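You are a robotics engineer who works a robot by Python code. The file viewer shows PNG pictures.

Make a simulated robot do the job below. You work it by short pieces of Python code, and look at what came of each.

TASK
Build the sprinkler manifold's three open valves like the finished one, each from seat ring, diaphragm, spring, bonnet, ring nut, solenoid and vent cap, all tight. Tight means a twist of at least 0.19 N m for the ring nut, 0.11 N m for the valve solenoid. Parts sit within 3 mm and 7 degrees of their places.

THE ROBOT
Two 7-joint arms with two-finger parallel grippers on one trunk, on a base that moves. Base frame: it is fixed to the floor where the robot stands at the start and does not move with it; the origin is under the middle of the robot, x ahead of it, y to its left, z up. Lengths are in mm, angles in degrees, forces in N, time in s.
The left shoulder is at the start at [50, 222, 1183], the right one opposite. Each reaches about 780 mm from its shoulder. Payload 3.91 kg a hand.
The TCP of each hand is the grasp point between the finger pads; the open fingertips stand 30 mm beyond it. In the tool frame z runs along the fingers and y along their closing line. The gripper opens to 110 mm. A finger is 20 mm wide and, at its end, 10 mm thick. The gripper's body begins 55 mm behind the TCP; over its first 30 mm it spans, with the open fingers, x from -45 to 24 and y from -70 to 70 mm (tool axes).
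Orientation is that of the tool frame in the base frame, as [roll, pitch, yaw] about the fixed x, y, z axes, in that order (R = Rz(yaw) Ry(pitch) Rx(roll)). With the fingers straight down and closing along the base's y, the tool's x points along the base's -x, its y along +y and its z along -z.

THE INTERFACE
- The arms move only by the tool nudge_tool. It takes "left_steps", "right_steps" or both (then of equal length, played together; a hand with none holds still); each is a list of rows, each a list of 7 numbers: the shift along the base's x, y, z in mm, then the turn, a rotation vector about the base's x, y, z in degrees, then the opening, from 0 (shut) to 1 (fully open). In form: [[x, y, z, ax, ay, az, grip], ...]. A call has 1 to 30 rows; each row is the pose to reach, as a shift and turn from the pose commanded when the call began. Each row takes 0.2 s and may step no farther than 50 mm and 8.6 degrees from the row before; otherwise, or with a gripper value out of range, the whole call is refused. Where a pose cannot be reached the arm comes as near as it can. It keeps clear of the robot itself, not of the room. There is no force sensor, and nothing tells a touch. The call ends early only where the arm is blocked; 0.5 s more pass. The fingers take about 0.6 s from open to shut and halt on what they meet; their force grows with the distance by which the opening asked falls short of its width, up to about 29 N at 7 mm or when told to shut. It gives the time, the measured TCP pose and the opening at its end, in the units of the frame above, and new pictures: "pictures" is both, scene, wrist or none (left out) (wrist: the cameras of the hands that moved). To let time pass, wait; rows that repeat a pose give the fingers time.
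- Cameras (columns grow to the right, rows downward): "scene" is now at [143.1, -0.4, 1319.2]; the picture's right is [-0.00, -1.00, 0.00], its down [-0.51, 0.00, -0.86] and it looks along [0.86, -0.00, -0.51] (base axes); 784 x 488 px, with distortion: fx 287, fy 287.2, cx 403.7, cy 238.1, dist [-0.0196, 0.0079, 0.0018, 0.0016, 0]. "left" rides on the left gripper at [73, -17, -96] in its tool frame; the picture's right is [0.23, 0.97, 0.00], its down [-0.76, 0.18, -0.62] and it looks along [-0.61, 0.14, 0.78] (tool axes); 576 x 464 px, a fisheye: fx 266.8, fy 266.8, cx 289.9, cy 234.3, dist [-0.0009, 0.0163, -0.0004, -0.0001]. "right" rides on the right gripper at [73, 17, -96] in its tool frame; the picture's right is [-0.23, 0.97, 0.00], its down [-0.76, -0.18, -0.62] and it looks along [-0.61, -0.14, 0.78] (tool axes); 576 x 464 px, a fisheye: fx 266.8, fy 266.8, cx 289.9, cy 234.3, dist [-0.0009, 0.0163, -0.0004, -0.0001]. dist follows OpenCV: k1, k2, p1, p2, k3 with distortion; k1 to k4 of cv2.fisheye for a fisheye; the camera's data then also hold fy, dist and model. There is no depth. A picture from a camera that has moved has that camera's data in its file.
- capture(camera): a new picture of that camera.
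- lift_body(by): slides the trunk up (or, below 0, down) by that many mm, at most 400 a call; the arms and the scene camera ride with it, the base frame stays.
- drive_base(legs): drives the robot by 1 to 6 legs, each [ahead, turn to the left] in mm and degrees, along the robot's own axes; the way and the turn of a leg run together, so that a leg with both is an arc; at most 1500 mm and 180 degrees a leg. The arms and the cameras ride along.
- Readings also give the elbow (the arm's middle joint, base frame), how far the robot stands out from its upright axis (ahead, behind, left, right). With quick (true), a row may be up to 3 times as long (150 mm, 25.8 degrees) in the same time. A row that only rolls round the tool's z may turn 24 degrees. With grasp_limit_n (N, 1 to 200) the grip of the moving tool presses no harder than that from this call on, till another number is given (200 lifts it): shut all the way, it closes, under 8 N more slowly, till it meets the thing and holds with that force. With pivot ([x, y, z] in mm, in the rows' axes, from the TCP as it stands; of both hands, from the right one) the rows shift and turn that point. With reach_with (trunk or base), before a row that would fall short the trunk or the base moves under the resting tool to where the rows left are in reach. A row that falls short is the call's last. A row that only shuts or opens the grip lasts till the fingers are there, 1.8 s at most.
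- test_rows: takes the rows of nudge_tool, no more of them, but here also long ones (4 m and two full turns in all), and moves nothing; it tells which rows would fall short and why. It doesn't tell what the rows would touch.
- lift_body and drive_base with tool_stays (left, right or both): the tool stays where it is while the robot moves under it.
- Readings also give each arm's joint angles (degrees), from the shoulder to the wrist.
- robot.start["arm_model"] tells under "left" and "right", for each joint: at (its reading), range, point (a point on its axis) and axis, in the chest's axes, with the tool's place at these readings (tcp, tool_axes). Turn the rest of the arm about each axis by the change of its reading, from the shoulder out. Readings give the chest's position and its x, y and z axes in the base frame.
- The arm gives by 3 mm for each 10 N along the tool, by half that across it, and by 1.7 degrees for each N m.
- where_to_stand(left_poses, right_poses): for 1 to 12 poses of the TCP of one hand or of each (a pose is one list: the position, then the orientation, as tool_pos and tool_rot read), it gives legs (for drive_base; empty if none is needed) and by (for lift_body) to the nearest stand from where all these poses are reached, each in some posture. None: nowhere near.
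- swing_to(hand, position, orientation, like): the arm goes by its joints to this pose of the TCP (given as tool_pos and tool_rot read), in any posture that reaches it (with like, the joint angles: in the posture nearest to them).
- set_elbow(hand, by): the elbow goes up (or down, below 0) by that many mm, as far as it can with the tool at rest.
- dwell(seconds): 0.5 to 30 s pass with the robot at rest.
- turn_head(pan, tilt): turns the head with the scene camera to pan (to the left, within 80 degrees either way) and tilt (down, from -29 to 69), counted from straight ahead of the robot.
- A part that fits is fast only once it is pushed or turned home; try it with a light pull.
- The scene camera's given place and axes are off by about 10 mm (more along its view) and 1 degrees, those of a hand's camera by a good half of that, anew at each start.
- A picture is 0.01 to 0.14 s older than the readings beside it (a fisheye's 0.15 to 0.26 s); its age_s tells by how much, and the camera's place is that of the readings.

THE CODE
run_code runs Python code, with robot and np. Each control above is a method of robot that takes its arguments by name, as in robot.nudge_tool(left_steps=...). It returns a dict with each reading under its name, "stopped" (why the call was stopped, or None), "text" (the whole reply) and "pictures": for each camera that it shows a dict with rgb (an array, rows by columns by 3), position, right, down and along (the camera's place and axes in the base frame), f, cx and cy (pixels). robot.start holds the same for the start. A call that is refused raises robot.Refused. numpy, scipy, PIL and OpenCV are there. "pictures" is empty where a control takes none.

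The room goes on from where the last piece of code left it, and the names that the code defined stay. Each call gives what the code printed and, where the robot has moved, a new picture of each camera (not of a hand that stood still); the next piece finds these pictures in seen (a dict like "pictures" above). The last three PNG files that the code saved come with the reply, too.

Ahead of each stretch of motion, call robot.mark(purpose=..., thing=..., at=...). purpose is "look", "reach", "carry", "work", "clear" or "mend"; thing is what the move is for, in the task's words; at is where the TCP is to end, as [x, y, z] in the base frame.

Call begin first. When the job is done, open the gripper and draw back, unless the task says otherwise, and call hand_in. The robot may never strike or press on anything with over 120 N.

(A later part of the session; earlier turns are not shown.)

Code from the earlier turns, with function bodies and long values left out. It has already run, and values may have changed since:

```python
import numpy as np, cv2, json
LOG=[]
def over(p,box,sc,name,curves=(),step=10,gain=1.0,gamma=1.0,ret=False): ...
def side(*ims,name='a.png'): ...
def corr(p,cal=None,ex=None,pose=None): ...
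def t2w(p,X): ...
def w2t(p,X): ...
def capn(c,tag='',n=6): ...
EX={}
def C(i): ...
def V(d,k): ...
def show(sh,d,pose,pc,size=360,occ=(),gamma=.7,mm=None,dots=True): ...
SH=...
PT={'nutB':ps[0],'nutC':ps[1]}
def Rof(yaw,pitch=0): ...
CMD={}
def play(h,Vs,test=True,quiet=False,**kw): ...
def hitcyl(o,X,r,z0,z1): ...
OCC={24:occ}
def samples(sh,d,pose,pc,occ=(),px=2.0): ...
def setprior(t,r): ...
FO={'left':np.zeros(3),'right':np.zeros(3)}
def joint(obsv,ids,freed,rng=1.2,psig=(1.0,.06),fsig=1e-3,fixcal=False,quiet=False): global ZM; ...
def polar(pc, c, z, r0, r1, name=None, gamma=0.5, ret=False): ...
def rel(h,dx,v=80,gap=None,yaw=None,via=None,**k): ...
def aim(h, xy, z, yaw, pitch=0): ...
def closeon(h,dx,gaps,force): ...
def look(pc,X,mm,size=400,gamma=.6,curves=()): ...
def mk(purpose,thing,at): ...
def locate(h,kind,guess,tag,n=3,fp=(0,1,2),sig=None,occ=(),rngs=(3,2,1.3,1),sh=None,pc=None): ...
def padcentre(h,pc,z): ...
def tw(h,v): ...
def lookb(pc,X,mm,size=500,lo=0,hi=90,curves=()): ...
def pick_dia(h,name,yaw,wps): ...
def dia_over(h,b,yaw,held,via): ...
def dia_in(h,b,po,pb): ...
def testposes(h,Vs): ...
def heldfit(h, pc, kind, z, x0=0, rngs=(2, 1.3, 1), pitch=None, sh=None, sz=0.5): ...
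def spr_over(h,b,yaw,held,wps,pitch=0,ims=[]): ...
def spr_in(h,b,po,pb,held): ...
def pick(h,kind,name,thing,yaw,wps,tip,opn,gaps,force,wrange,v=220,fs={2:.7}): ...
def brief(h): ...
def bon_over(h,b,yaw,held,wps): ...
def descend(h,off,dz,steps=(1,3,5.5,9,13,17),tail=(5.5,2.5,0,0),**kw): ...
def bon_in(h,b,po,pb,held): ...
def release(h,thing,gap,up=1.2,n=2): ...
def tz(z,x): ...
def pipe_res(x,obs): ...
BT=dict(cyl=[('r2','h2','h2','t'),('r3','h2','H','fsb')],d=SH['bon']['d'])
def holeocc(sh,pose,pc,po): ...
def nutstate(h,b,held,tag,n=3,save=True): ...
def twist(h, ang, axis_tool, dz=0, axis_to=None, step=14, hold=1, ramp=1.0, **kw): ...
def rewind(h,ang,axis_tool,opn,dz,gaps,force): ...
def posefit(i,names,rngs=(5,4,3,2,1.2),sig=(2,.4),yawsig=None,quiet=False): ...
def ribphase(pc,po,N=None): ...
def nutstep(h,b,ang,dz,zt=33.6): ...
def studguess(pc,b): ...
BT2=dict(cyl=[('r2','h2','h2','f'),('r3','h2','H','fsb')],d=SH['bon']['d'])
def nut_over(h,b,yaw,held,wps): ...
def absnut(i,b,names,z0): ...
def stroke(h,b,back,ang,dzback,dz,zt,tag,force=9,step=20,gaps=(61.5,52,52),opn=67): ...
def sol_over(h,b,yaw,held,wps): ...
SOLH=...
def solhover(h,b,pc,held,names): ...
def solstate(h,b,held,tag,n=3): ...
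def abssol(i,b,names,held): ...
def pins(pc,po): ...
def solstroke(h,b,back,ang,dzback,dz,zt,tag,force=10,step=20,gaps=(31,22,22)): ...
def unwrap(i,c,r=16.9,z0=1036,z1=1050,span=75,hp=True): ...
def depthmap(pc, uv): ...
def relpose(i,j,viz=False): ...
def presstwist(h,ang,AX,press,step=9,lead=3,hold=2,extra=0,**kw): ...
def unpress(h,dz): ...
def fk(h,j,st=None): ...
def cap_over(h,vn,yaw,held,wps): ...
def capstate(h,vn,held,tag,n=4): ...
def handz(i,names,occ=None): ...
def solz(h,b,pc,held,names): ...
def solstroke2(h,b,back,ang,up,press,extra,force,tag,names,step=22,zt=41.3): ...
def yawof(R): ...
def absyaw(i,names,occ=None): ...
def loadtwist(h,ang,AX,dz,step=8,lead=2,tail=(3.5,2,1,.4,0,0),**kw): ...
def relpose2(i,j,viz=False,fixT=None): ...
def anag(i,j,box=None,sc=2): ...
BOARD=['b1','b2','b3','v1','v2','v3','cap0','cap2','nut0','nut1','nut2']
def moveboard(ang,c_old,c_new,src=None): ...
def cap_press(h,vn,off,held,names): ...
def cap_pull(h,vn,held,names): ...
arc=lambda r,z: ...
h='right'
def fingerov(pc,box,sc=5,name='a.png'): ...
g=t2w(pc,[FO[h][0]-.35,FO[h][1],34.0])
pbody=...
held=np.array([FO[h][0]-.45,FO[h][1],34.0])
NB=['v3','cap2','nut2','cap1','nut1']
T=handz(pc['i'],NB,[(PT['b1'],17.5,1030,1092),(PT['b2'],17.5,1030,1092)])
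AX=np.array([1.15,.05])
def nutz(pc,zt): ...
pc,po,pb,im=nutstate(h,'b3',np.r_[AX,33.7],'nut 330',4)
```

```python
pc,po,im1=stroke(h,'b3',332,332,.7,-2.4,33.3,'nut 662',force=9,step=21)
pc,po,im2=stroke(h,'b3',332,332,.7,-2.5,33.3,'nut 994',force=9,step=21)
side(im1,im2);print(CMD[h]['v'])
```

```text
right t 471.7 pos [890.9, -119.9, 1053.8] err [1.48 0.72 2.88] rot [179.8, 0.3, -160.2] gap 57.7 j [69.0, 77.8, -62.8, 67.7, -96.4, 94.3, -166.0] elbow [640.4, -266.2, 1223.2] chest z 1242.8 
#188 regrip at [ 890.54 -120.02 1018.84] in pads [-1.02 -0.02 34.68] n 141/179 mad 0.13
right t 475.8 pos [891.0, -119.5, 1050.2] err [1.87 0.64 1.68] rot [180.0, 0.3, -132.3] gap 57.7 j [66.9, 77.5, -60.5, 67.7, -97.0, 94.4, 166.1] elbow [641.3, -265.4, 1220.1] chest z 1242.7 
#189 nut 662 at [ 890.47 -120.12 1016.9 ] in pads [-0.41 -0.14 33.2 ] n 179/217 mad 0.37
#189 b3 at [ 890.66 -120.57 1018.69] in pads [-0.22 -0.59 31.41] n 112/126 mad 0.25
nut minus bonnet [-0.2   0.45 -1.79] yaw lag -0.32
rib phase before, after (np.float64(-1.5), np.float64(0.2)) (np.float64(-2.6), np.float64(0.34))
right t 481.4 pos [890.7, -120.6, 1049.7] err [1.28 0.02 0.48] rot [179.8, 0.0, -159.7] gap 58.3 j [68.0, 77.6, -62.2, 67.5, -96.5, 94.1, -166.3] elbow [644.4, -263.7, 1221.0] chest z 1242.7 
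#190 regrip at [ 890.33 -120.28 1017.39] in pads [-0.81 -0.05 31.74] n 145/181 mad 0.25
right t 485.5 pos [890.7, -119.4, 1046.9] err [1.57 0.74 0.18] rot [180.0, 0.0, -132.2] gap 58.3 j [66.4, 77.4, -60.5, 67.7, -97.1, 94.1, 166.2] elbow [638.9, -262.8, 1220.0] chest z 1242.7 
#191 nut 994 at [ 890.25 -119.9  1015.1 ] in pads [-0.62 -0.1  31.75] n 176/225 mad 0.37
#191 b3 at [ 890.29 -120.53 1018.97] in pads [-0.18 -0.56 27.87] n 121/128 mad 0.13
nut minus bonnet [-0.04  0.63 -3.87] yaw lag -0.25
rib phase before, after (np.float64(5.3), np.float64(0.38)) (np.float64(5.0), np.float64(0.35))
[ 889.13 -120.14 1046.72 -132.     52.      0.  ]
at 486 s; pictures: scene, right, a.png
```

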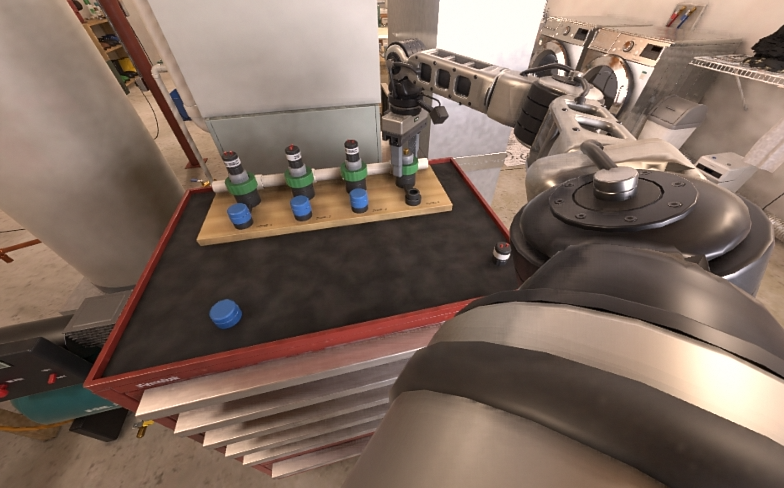

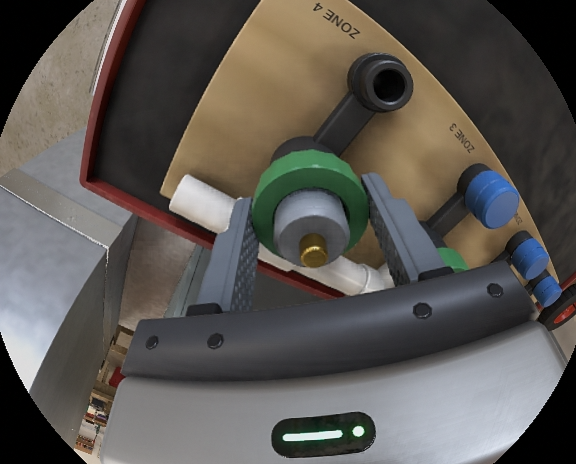

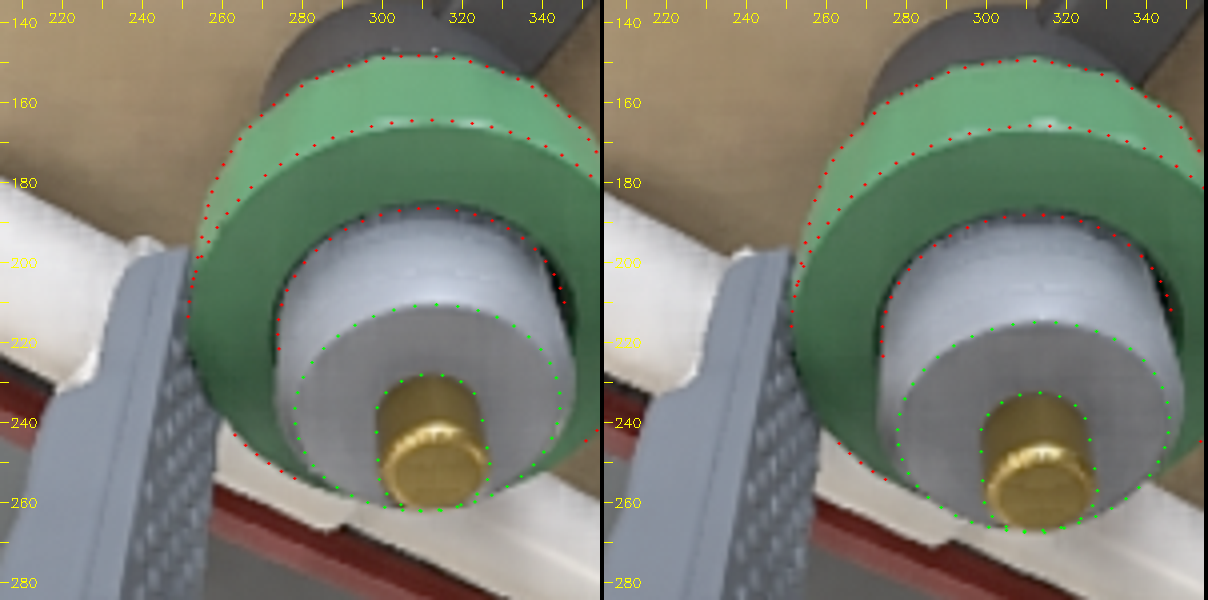

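```python
pc,po,im=stroke(h,'b3',332,116,1.5,-1.0,33.3,'nut 1110',force=12,step=12)
absyaw(pc['i'],['v3','cap2','nut2','solC'],[(PT['b1'],17.5,1030,1092),(PT['b2'],17.5,1030,1092)]);print(CMD[h]['v'])
side(over(C(pc['i']-1),(235,135,385,285),4,None,gamma=.7,ret=True),over(pc,(235,135,385,285),4,None,gamma=.7,ret=True))
```

```text
right t 490.9 pos [891.2, -119.5, 1047.6] err [ 1.78  1.12 -0.62] rot [179.8, -0.1, -160.2] gap 58.3 j [67.8, 77.5, -62.1, 67.4, -96.6, 93.9, -166.0] elbow [644.0, -262.5, 1218.6] chest z 1242.7 
#192 regrip at [ 890.11 -119.94 1015.6 ] in pads [ 0.15 -0.17 31.86] n 141/184 mad 0.37
right t 493.8 pos [889.5, -121.4, 1046.8] err [ 1.34  0.7  -0.42] rot [-179.9, -0.2, 84.6] gap 58.2 j [68.3, 78.3, -63.5, 68.3, -95.8, 93.1, -50.5] elbow [642.5, -270.5, 1225.9] chest z 1242.7 
#193 nut 1110 at [ 889.3 -120.6 1014.5] in pads [-0.2   0.1  31.93] n 153/197 mad 0.25
#193 b3 at [ 889.94 -121.03 1017.91] in pads [-0.56  0.79 28.53] n 111/129 mad 0.25
nut minus bonnet [-0.65  0.43 -3.41] yaw lag 0.56
rib phase before, after (np.float64(-7.1), np.float64(0.36)) (np.float64(1.7), np.float64(0.38))
#193 pic pose [ 890.06 -122.11 1047.14] [179.81  -0.68  85.14] lag 1.14
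[ 888.16 -122.1  1047.22   84.     52.      0.  ]
at 494 s; pictures: scene, right, a.png
```

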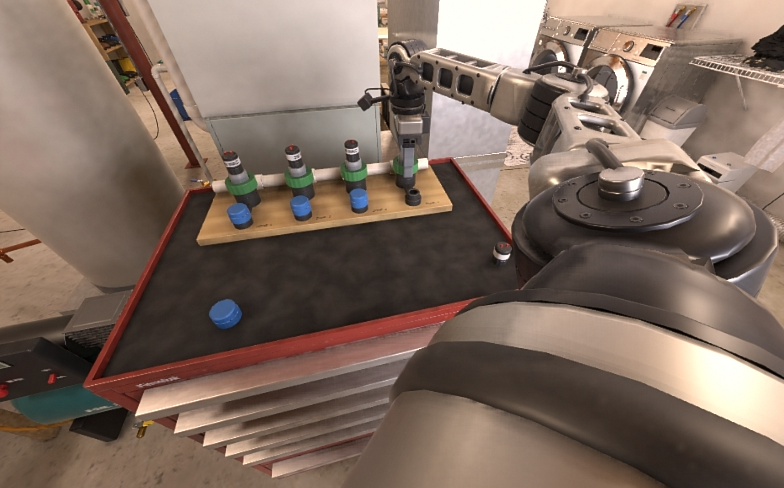

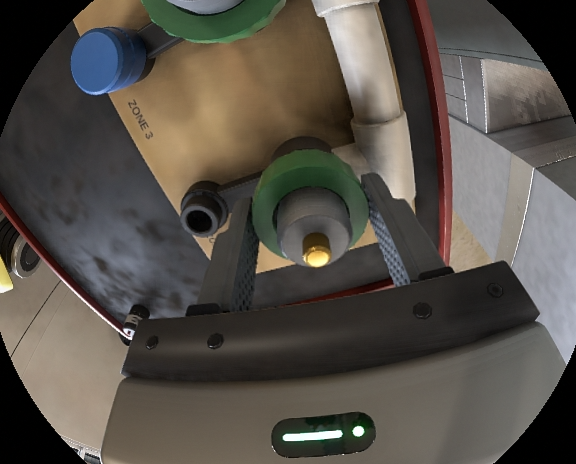

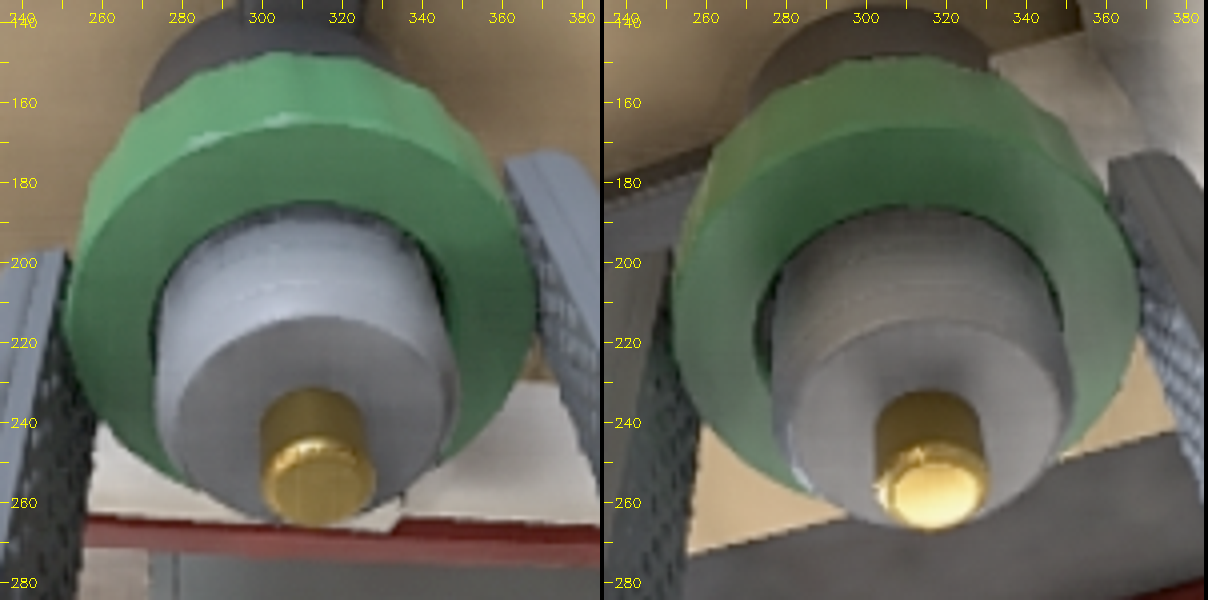

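```python
c=CMD[h]['v'].copy();mk('clear','ring nut',c[:3]+[0,0,55]);c[4]=70
play(h,[c]*2,grasp_limit_n=200)
p2=capn(h,'opened',6);x=relpose(193,p2['i']);print(x,'torque about %.2f'%(-x[0][5]/1.7))
assert x[0][5]<-.55
PT['nut3']=np.r_[PT['b3'][:2],1014.7,0,0];BOARD.append('nut3')
held=pick(h,'sol','solC','solenoid',196,[(c[0],c[1],1106,86,70,0,120),(720,-215,1085,170,44)],12,40,[35.5,31.5,22,22,22],7,(26,30))
pc=C(len(LOG)-1);_,po=locate(h,'sol',t2w(pc,[FO[h][0],FO[h][1],41.8]),'held',pc=pc,rngs=(3,2,1.3,1),sig={2:.3},sh=SOLH);held=w2t(pc,po[:3]);print(held)
side(show(SOLH,SOLH['d'],po,pc,600),name='b.png')
```

```text
right t 494.6 pos [889.5, -121.4, 1046.9] err [ 1.34  0.7  -0.32] rot [-180.0, -0.3, 84.1] gap 69.9 j [68.4, 78.3, -63.5, 68.3, -95.8, 93.1, -50.0] elbow [642.5, -270.5, 1225.9] chest z 1242.7 
(array([ 0.03,  0.03,  0.09, -0.01, -0.05, -0.59]), 157, np.float64(0.4323599443259608)) torque about 0.35
right t 499.2 pos [629.2, -242.6, 998.6] err [ 1.73  0.64 -0.92] rot [-180.0, 0.1, -164.0] gap 41.1 j [74.6, 133.3, -96.5, 130.6, -93.6, 69.6, -153.3] elbow [419.7, -411.8, 1291.9] chest z 1242.4 
#195 solC pre at [ 626.88 -243.15  956.89] in pads [ 1.27  0.22 41.58] n 179/192 mad 0.25
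right t 501.2 pos [628.4, -243.5, 999.4] err [ 1.83 -0.16 -0.12] rot [-180.0, 0.1, -164.0] gap 27.1 j [74.6, 133.4, -96.6, 130.8, -93.7, 69.5, -153.2] elbow [414.5, -412.3, 1290.0] chest z 1242.4 
#196 solC held at [ 626.81 -243.78  957.95] in pads [ 0.24  0.05 41.02] n 118/132 mad 0.25
#196 held at [ 626.84 -243.82  958.  ] in pads [ 0.22  0.01 40.97] n 153/169 mad 0.13
[ 1.46  0.09 40.97]
at 501 s; pictures: scene, right, a.png, b.png
```

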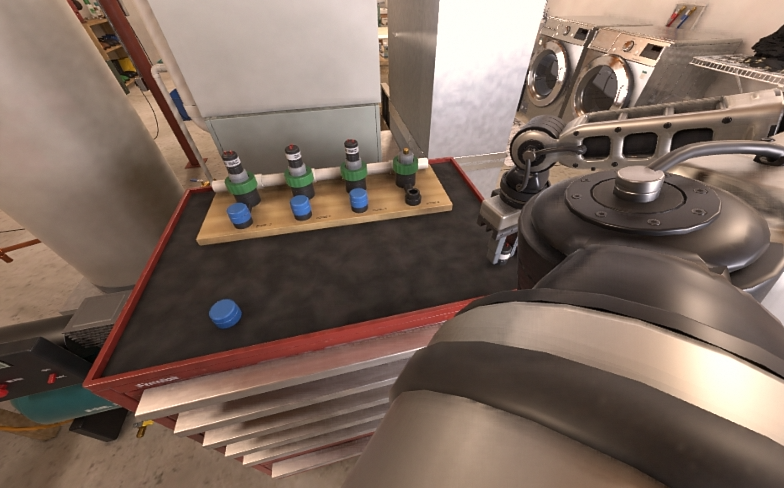

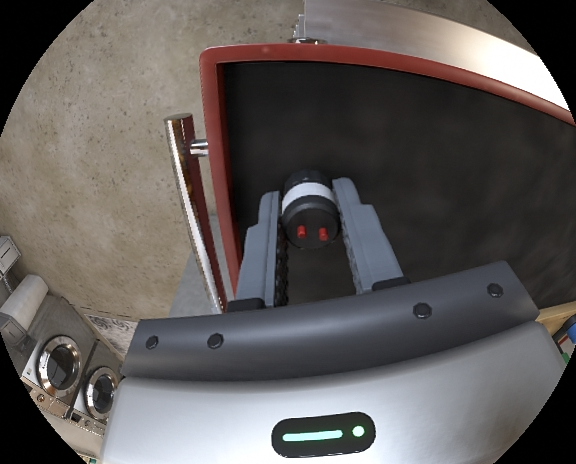

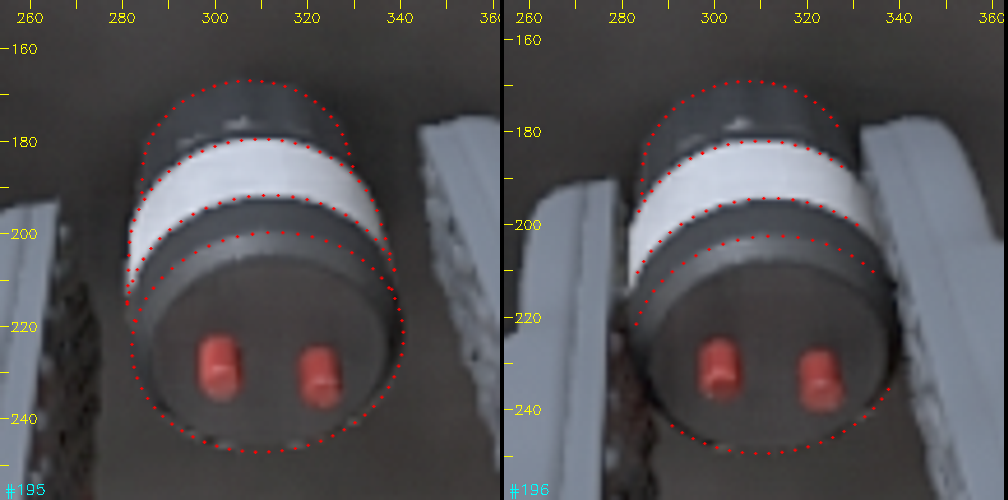

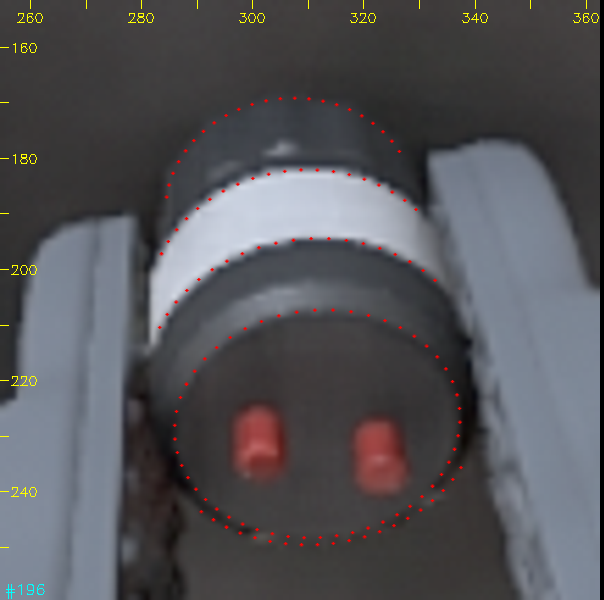

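```python
held=np.array([1.46,.09,41.3]);c=CMD[h]['v']
N3=['nut3','nut2','v3','cap2','nut1','cap1']
pc,po,pb=sol_over(h,'b3',198,held,[(c[0]+5,c[1]+2,1075,196,22,0,140),(830,-148,1146,198,22)])
pc,po,pb=solhover(h,'b3',pc,held,N3)
```

```text
right t 504.9 pos [892.4, -120.2, 1128.5] err [ 1.48  0.33 -0.6 ] rot [180.0, 0.1, -161.9] gap 27.1 j [74.3, 74.1, -51.1, 64.6, -104.6, 109.3, -166.1] elbow [647.3, -246.9, 1226.6] chest z 1242.7 
#197 sol over b3 at [ 891.64 -120.45 1087.14] in pads [-0.15  0.01 41.61] n 129/133 mad 0.13
#197 b3 at [ 890.02 -120.85 1018.6 ] in pads [  1.64   0.08 110.16] n 34/36 mad 0.06
offset [ -1.62  -0.39 -68.55]
197 [-0.32 -0.27  0.08 -0.02 -0.02  0.09] {'nut3': 0.31, 'nut2': 0.37, 'v3': 0.51, 'cap2': 0.36, 'nut1': 0.26, 'cap1': 0.23}
#197 sol at [ 891.33 -120.77 1087.28] in pads [-0.13 -0.02 41.56] n 160/170 mad 0.25
#197 b3 at [ 889.73 -121.13 1018.68] in pads [  1.64   0.11 110.15] n 34/36 mad 0.06
offset [ -1.59  -0.36 -68.59]
at 505 s; pictures: scene, right, a.png
```

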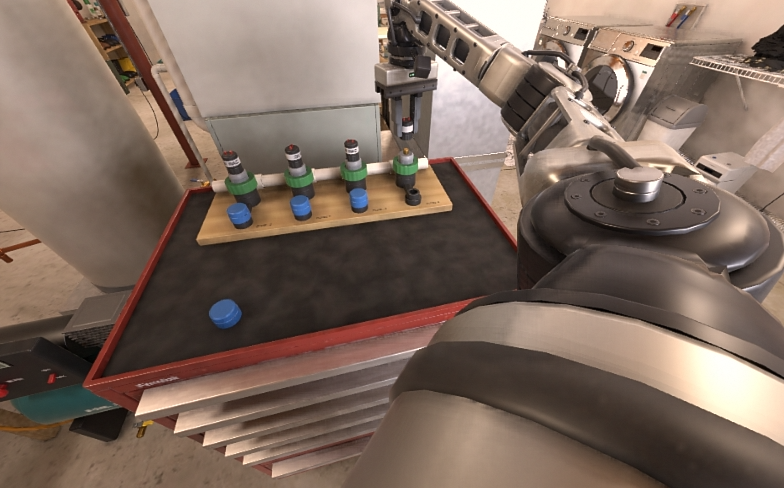

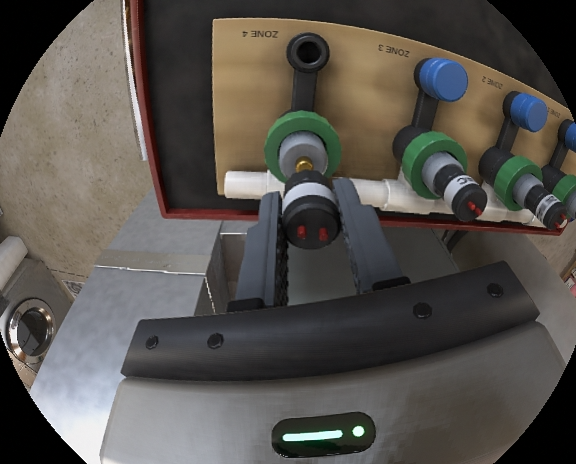

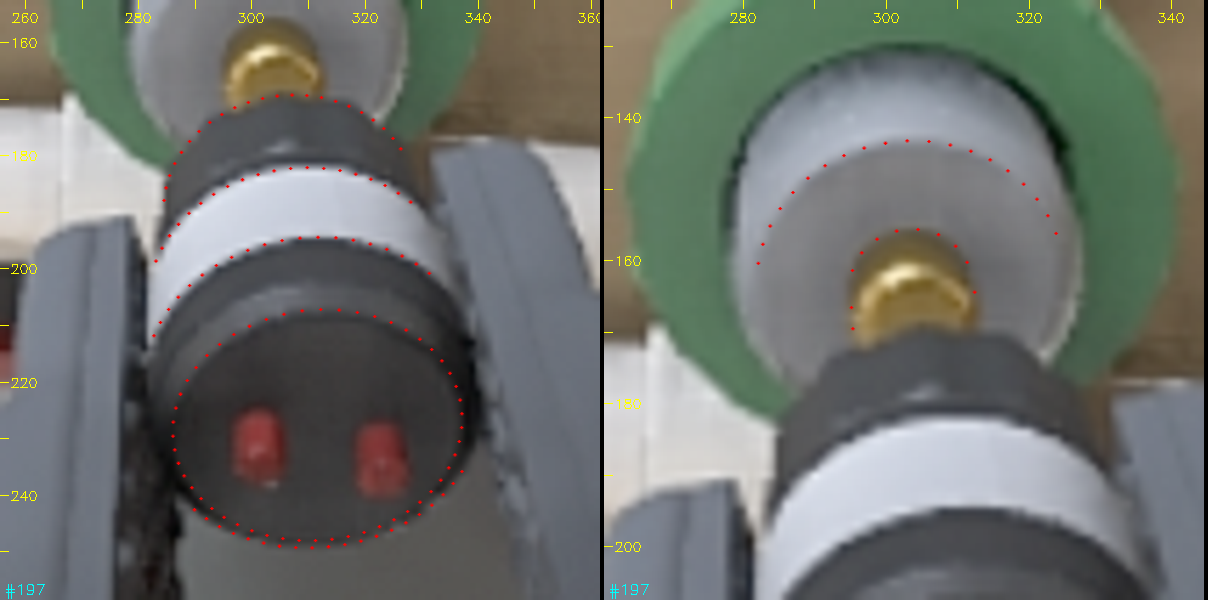

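```python
held=w2t(pc,po[:3])
descend(h,np.array([-1.6,-.35]),-32.0,steps=(1,3.5,8,14,20),tail=(8,4.5,2,0,0),grasp_limit_n=10)
pc,po,pn,im=solstate(h,'b3',held,'sol set',4);solz(h,'b3',pc,w2t(pc,po[:3]),N3)
print(CMD[h]['v']);side(over(pc,(240,120,375,270),4,None,gamma=.7,ret=True))
```

```text
right t 507.0 pos [891.8, -121.0, 1098.7] err [ 2.48 -0.12  1.6 ] rot [180.0, 0.1, -161.9] gap 27.1 j [69.0, 75.9, -52.0, 66.7, -101.8, 103.9, -165.0] elbow [642.8, -255.3, 1221.4] chest z 1242.8 
#198 sol set at [ 890.94 -121.3  1057.11] in pads [-0.18 -0.03 41.64] n 155/170 mad 0.13
#198 nut at [ 890.56 -120.94 1014.29] in pads [ 0.18  0.41 84.46] n 153/168 mad 0.37
sol minus nut [ 0.38 -0.36 42.82] yaw lag 0.01 pins 69.7
#198 hand by picture [ 891.16 -120.76 1097.97]
solenoid bottom 1056.33
[ 889.32 -120.88 1097.1   198.     22.      0.  ]
at 507 s; pictures: scene, right, a.png
```

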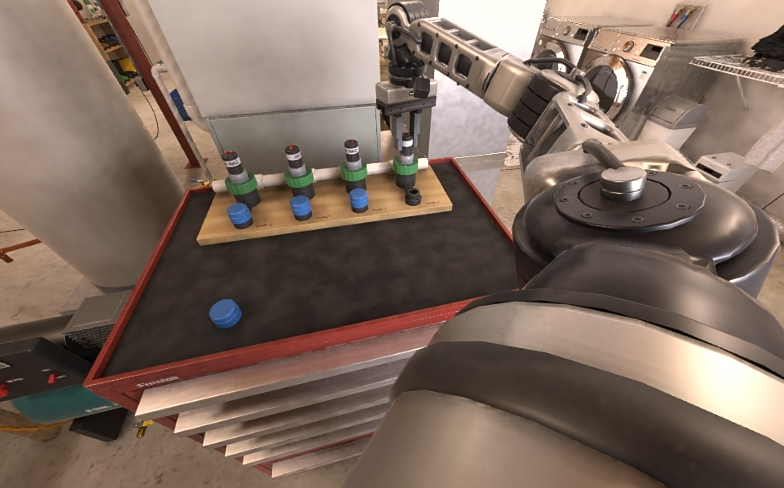

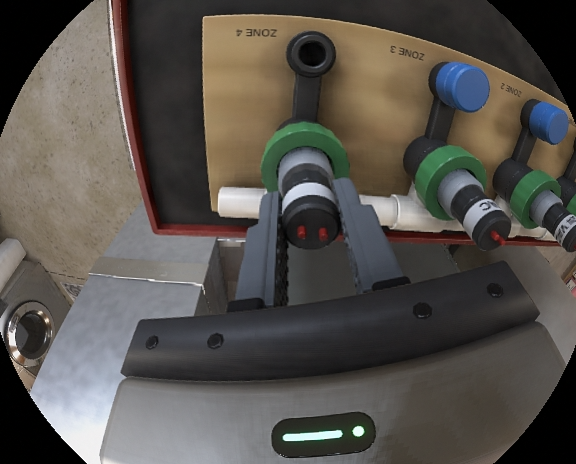

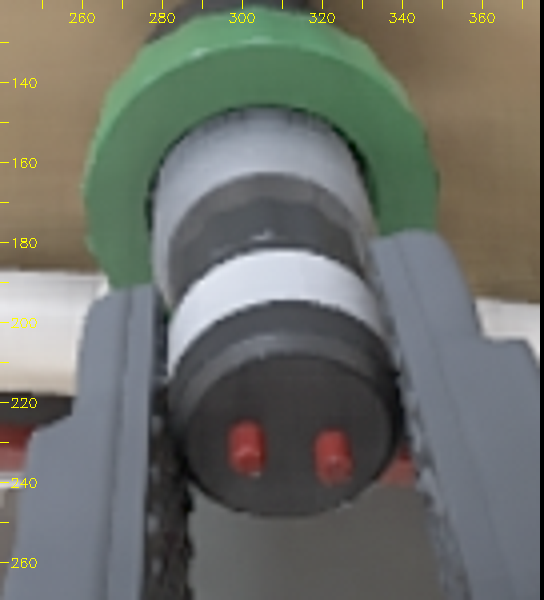

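```python
AX=np.array([1.15,.06])
mk('work','solenoid',CMD[h]['v'][:3]-[0,0,4])
presstwist(h,330,AX,1.2,step=21,lead=2,extra=1.4,grasp_limit_n=13)
pc,po,pn,im=solstate(h,'b3',w2t(pc,po[:3]),'sol 330',4);z1=solz(h,'b3',pc,w2t(pc,po[:3]),N3)
side(over(pc,(240,120,375,270),4,None,gamma=.7,ret=True))
```

```text
right t 511.3 pos [889.3, -120.1, 1097.2] err [0.28 0.27 2.7 ] rot [-179.9, 0.3, -131.8] gap 27.0 j [66.1, 75.5, -47.8, 67.2, -103.1, 104.8, 164.9] elbow [643.5, -254.9, 1216.3] chest z 1241.6 
#199 sol 330 at [ 888.74 -120.91 1055.8 ] in pads [ 0.21  0.12 40.97] n 150/166 mad 0.13
#199 nut at [ 889.32 -119.79 1014.56] in pads [-0.86  0.53 82.22] n 115/137 mad 0.25
sol minus nut [-0.58 -1.11 41.24] yaw lag 0.15 pins 69.8
#199 hand by picture [ 890.08 -120.9  1096.76]
solenoid bottom 1055.79
at 511 s; pictures: scene, right, a.png
```

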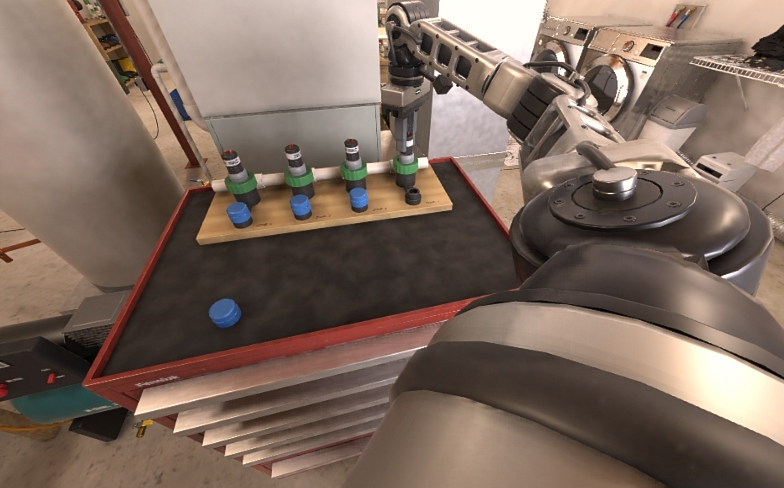

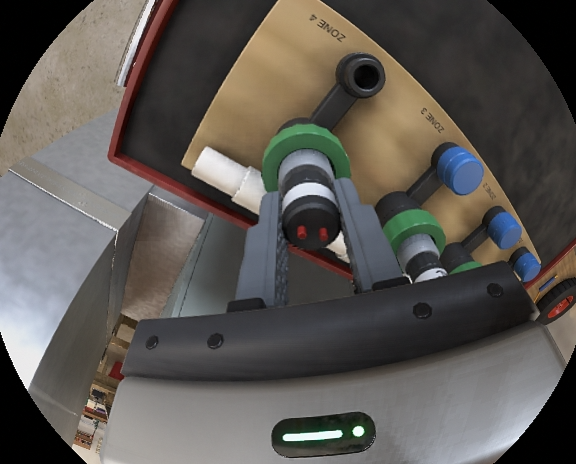

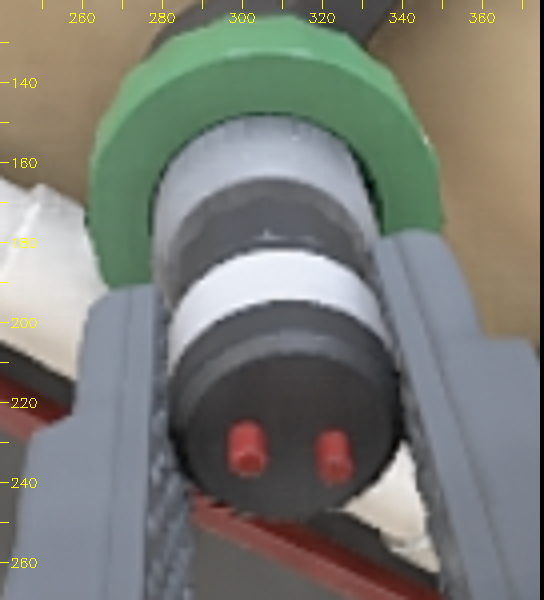

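```python
pc,po=solstroke2(h,'b3',332,332,2.3,3.2,1.3,14,'sol 662',N3)
ia=pc['i']
pc,po=solstroke2(h,'b3',332,332,3.2,3.2,1.3,14,'sol 994',N3)
print(CMD[h]['v'],relpose(199,ia),relpose(199,pc['i']))
side(over(C(ia),(240,120,375,270),4,None,gamma=.7,ret=True),over(pc,(240,120,375,270),4,None,gamma=.7,ret=True))
```

```text
right t 516.4 pos [890.5, -119.8, 1096.1] err [ 1.19  1.05 -0.7 ] rot [179.8, -0.1, -160.1] gap 27.4 j [69.9, 75.9, -53.1, 66.5, -101.5, 103.9, -166.9] elbow [647.2, -257.8, 1222.8] chest z 1241.6 
#200 regrip at [ 888.61 -120.48 1055.14] in pads [ 0.46 -0.08 41.06] n 160/174 mad 0.19
right t 520.7 pos [890.7, -119.8, 1095.1] err [1.68 0.57 2.8 ] rot [179.9, 0.2, -131.9] gap 27.4 j [64.0, 75.0, -45.4, 66.8, -103.8, 104.8, 164.6] elbow [646.4, -257.0, 1215.2] chest z 1242.4 
#201 sol 662 at [ 889.25 -121.28 1054.31] in pads [ 0.82 -0.   40.61] n 161/172 mad 0.13
#201 nut at [ 889.44 -120.32 1014.95] in pads [ 0.14  0.45 79.96] n 127/145 mad 0.25
sol minus nut [-0.19 -0.96 39.35] yaw lag 0.07 pins 98.3
slip 0.7
#201 hand by picture [ 890.64 -120.41 1095.06]
solenoid bottom 1054.46
right t 525.9 pos [890.4, -120.1, 1094.7] err [ 1.09  0.75 -0.8 ] rot [-180.0, 0.1, -159.9] gap 27.5 j [68.3, 76.1, -52.0, 67.2, -101.5, 103.3, -166.7] elbow [644.4, -259.1, 1220.3] chest z 1242.4 
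#202 regrip at [ 889.72 -120.42 1053.86] in pads [-0.16 -0.06 40.63] n 156/174 mad 0.25
right t 530.2 pos [891.1, -121.0, 1093.2] err [ 2.08 -0.63  2.2 ] rot [-180.0, 0.1, -132.1] gap 27.5 j [63.2, 75.1, -45.0, 67.2, -103.9, 104.6, 164.9] elbow [644.5, -257.5, 1215.2] chest z 1242.6 
#203 sol 994 at [ 890.08 -121.67 1053.4 ] in pads [ 0.17  0.03 39.95] n 156/172 mad 0.25
#203 nut at [ 890.46 -120.47 1014.88] in pads [-0.89  0.55 78.47] n 118/139 mad 0.37
sol minus nut [-0.39 -1.2  38.51] yaw lag -0.14 pins 125.0
slip 0.6
#203 hand by picture [ 890.21 -120.96 1092.99]
solenoid bottom 1053.03
[ 889.02 -120.37 1091.   -132.     22.      0.  ] (array([ 0.84,  0.53, -2.04,  0.18,  0.22, -0.08]), 308, np.float64(0.21392184937909792)) (array([ 0.26, -0.07, -3.77, -0.02,  0.08, -0.27]), 281, np.float64(0.2652580585566386))
at 530 s; pictures: scene, right, a.png
```

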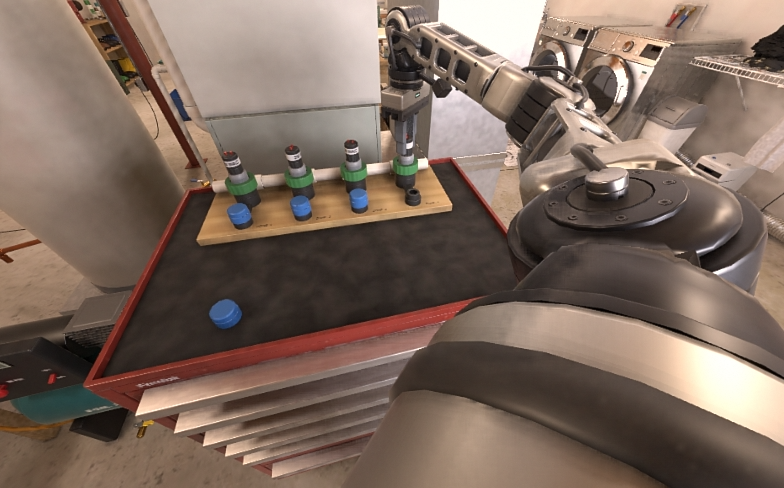

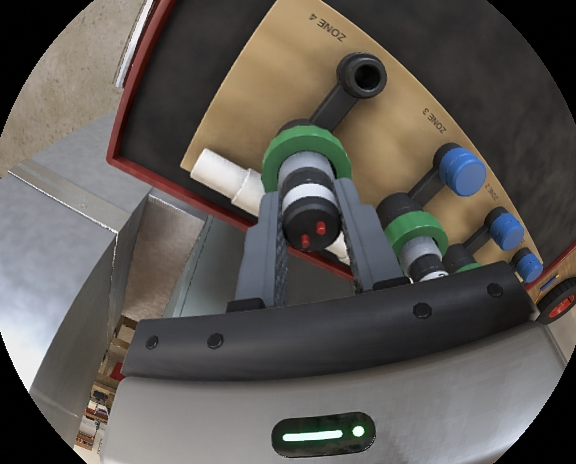

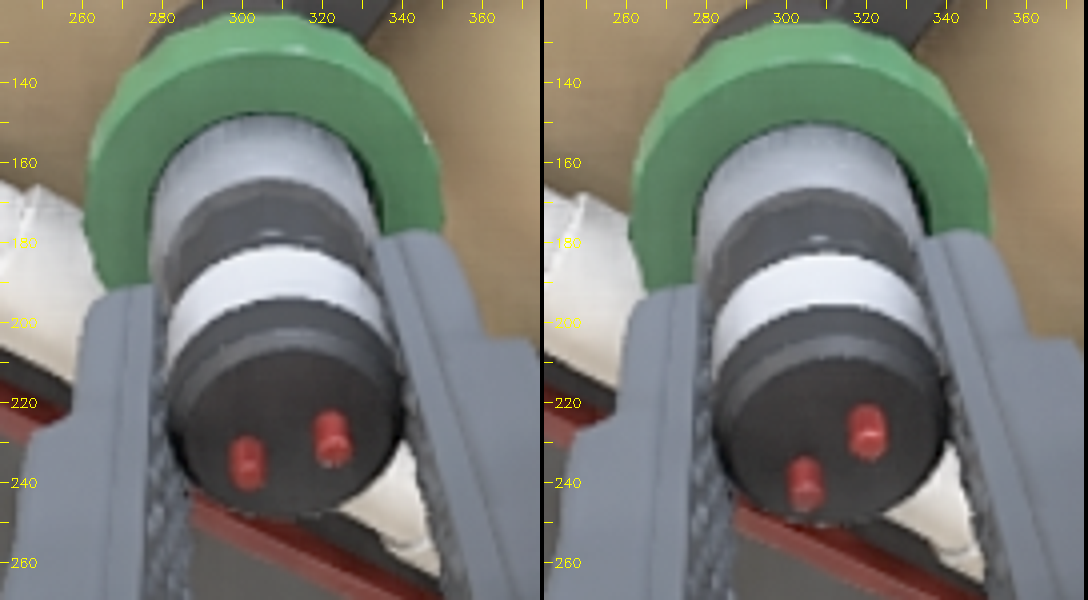

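```python
rewind(h,332,AX,37,3.2,[31,20,20],29)
pc=corr(capn(h,'regrip',2));pc,po=locate(h,'sol',t2w(pc,[AX[0],AX[1],41]),'regrip',pc=pc,rngs=(2,1.5,1,1),sig={2:.8},sh=SOLH);a0=pins(pc,po);held=w2t(pc,po[:3])
c0=CMD[h]['v'].copy();a=np.r_[AX,0];A=(c0[:3]+Rof(c0[3])@a)[:2];Vs=[]
an=[0,4,16]+list(np.linspace(16,256,15)[1:])+[268,276,279.5,281,281.7,282,282]
for k,s_ in enumerate(an):
    v=c0.copy();v[3]-=s_;v[:2]=A-(Rof(v[3])@a)[:2];v[2]-=8*min(1,(k+1)/2)+2.2*s_/282;Vs.append(v)
play(h,Vs)
pc,po,pn,im=solstate(h,'b3',held,'sol 1276',6);print('slip',(pins(pc,po)-a0+60)%180-60);solz(h,'b3',pc,w2t(pc,po[:3]),N3);absyaw(pc['i'],N3);print(CMD[h]['v'])
side(over(pc,(240,120,375,270),4,None,gamma=.7,ret=True))
```

```text
right t 535.4 pos [891.1, -121.1, 1093.6] err [ 1.79 -0.25 -0.6 ] rot [180.0, 0.1, -160.0] gap 27.1 j [67.7, 76.2, -51.5, 67.3, -101.5, 103.2, -166.7] elbow [644.6, -257.1, 1221.4] chest z 1242.6 
#204 regrip at [ 889.88 -121.26 1052.63] in pads [-0.33 -0.08 40.96] n 149/170 mad 0.25
right t 540.3 pos [888.9, -122.0, 1094.3] err [ 0.8  -1.96 10.3 ] rot [-179.8, -0.1, -81.7] gap 27.1 j [65.0, 75.7, -47.9, 67.4, -102.9, 103.8, 114.9] elbow [647.8, -258.7, 1219.2] chest z 1242.3 
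#205 sol 1276 at [ 888.95 -122.22 1052.92] in pads [-0.47  0.37 40.95] n 155/165 mad 0.25
#205 nut at [ 889.46 -121.15 1015.03] in pads [-1.53 -0.1  78.84] n 128/139 mad 0.37
sol minus nut [-0.52 -1.07 37.89] yaw lag 0.27 pins 154.3
slip -0.5
#205 hand by picture [ 889.29 -120.42 1092.04]
solenoid bottom 1051.09
#205 pic pose [ 889.11 -120.54 1091.98] [-179.44    0.01  -81.59] lag 0.41
[ 888.1  -120.04 1084.    -82.     20.      0.  ]
at 540 s; pictures: scene, right, a.png
```

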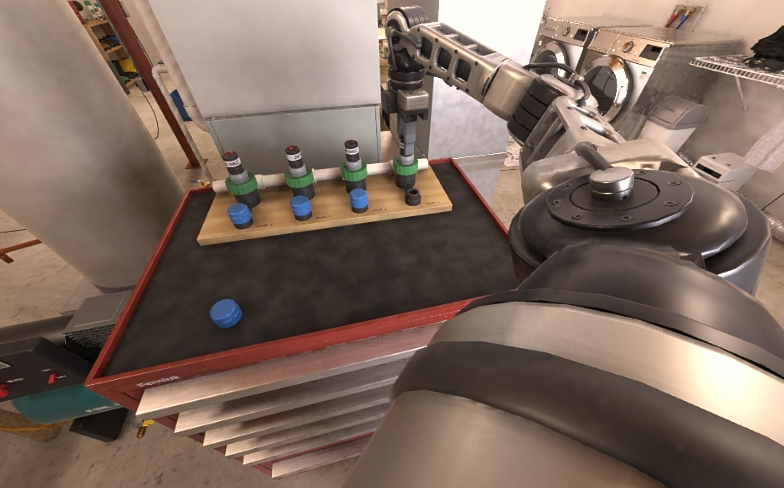

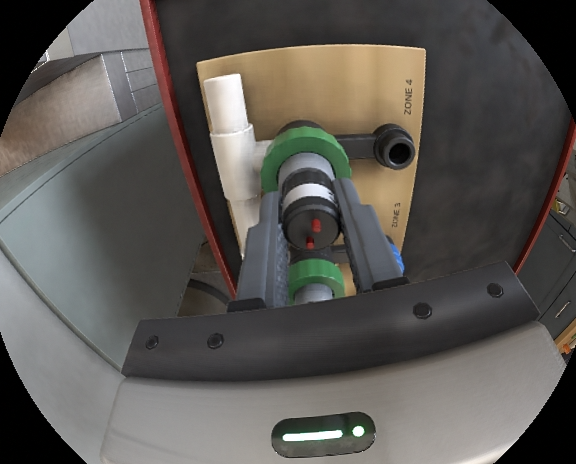

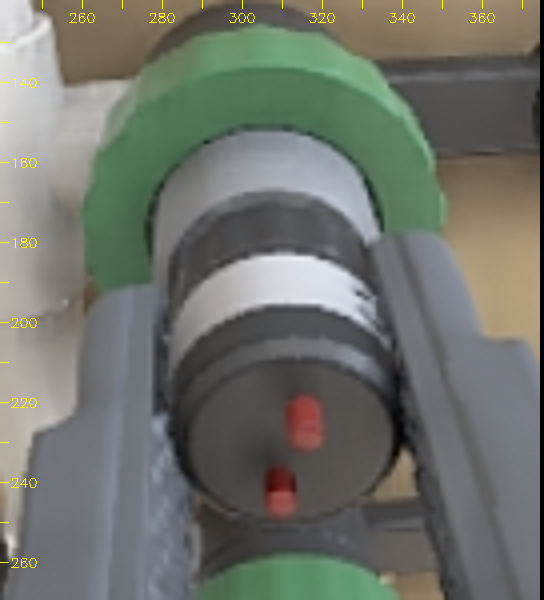

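```python
c=CMD[h]['v'].copy()
play(h,[c+[0,0,z,0,0,0] for z in (4,8,9.3,9.3)])
p=capn(h,'unpressed',6);x=relpose(205,p['i']);print(x,'press torque %.2f'%(-x[0][5]/1.7))
loadtwist(h,50,AX,6.8)
pc,po,pn,im=solstate(h,'b3',held,'pull twist',8);i0=pc['i'];print('slip',(pins(pc,po)-a0+60)%180-60);absyaw(i0,N3);solz(h,'b3',pc,w2t(pc,po[:3]),N3)
print(relpose(203,i0),relpose2(203,i0),CMD[h]['v'])
side(over(C(203),(240,120,375,270),4,None,gamma=.7,ret=True),over(pc,(240,120,375,270),4,None,gamma=.7,ret=True))
```

```text
right t 541.2 pos [889.4, -119.6, 1093.8] err [1.3  0.44 0.5 ] rot [-180.0, -0.1, -81.7] gap 27.1 j [65.2, 75.6, -47.9, 67.5, -102.8, 104.1, 115.2] elbow [647.8, -258.7, 1219.2] chest z 1242.3 
(array([ 0.49,  0.3 ,  0.16,  0.02,  0.2 , -0.26]), 189, np.float64(0.26799171928801047)) press torque 0.15
right t 543.9 pos [891.3, -121.1, 1094.0] err [ 2.28 -0.73 -6.1 ] rot [-179.9, -0.4, -131.8] gap 27.1 j [64.3, 74.7, -45.4, 66.7, -104.4, 105.4, 164.5] elbow [646.3, -253.9, 1213.8] chest z 1241.7 
#207 pull twist at [ 890.68 -121.96 1053.62] in pads [-0.22  0.05 40.35] n 149/169 mad 0.13
#207 nut at [ 890.99 -120.78 1014.73] in pads [-1.49  0.65 79.24] n 116/140 mad 0.37
sol minus nut [-0.31 -1.18 38.89] yaw lag 0.22 pins 154.1
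slip -0.700000000000017
#207 pic pose [ 890.33 -121.03 1092.51] [-179.93    0.42 -131.46] lag 0.54
#207 hand by picture [ 890.59 -120.97 1093.08]
solenoid bottom 1052.73
(array([-0.17, -0.04,  0.81, -0.21,  0.12,  0.14]), 313, np.float64(0.41364824681878504)) (array([ 1.9 ,  0.42,  0.97, -0.26,  0.39,  0.33]), 127, 0.43) [ 889.02 -120.37 1100.1  -132.     20.      0.  ]
at 544 s; pictures: scene, right, left, a.png
```

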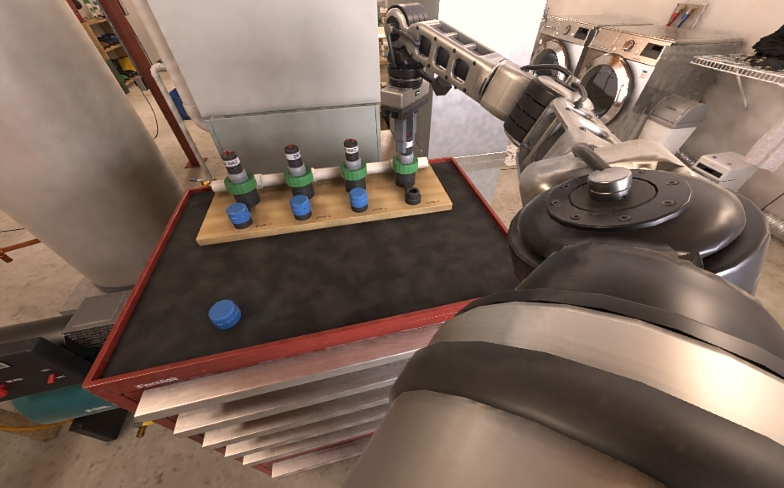

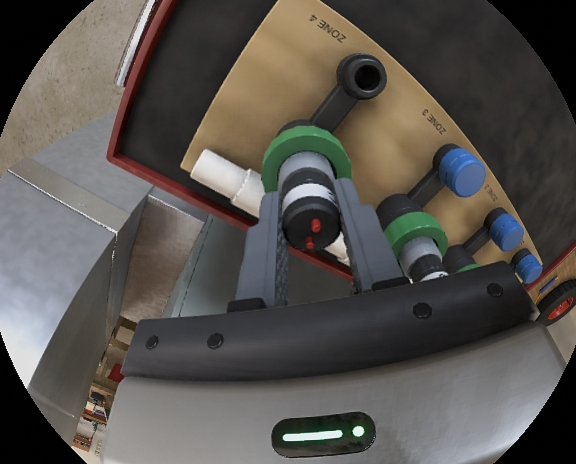

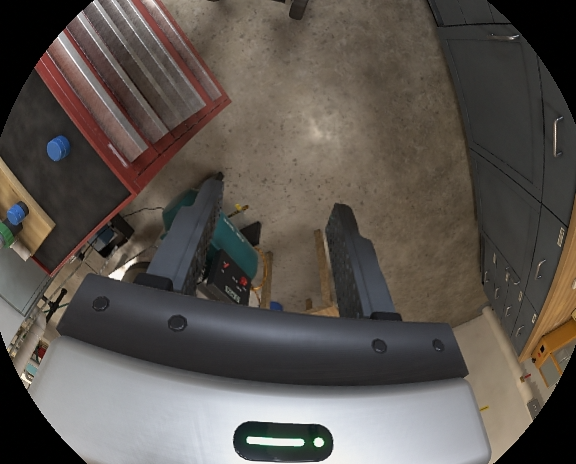

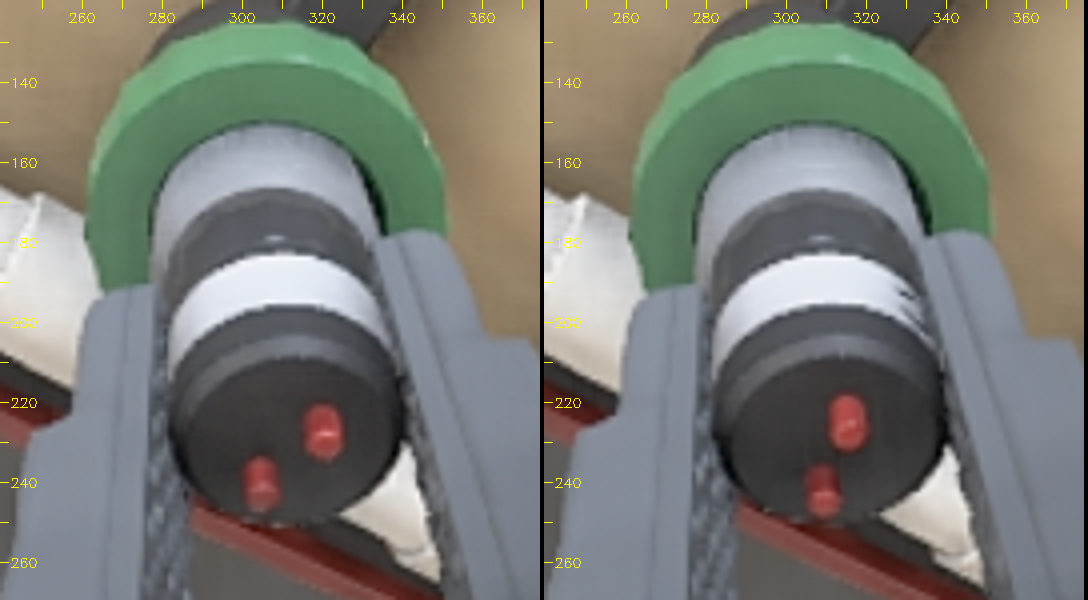

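```python
c=CMD[h]['v'].copy();mk('clear','solenoid',c[:3]+[0,0,40])
play(h,[c-[0,0,z,0,0,0] for z in (3,6.8)]+[c+[0,0,-6.8,0,24,0]]*2,grasp_limit_n=200)
p2=capn(h,'opened',8);print(relpose(i0,p2['i']),relpose2(i0,p2['i']));absyaw(p2['i'],N3)
print(relpose(203,p2['i']),relpose2(203,p2['i']))
pc=corr(p2);_,po=locate(h,'sol',t2w(pc,[AX[0],AX[1],40.6]),'free',pc=pc,rngs=(3,2,1.3,1),sig={2:.8},sh=SOLH);solz(h,'b3',pc,w2t(pc,po[:3]),N3)
side(over(pc,(240,120,375,270),4,None,gamma=.7,ret=True))
```

```text
right t 545.0 pos [889.7, -121.2, 1092.7] err [ 0.68 -0.83 -0.6 ] rot [180.0, -0.1, -131.8] gap 44.1 j [63.6, 75.1, -45.4, 67.2, -103.8, 104.8, 164.8] elbow [644.9, -256.3, 1213.4] chest z 1242.3 
(array([-1.81,  0.15, -0.44,  0.17, -0.15, -0.22]), 250, np.float64(0.24826878210842626)) (array([-1.09,  0.05, -0.53,  0.18, -0.13, -0.22]), 105, 0.48)
#208 pic pose [ 888.57 -120.92 1092.68] [-179.84    0.62 -131.71] lag 0.29
(array([-1.98,  0.1 ,  0.36, -0.  , -0.04, -0.03]), 319, np.float64(0.34684201264808495)) (array([ 0.  ,  0.44,  0.27, -0.04,  0.1 ,  0.1 ]), 168, 0.25)
#208 free at [ 890.33 -121.33 1051.87] in pads [-1.15 -0.77 41.  ] n 182/205 mad 0.25
#208 hand by picture [ 889.11 -120.77 1092.73]
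solenoid bottom 1051.74
at 545 s; pictures: scene, right, a.png
```

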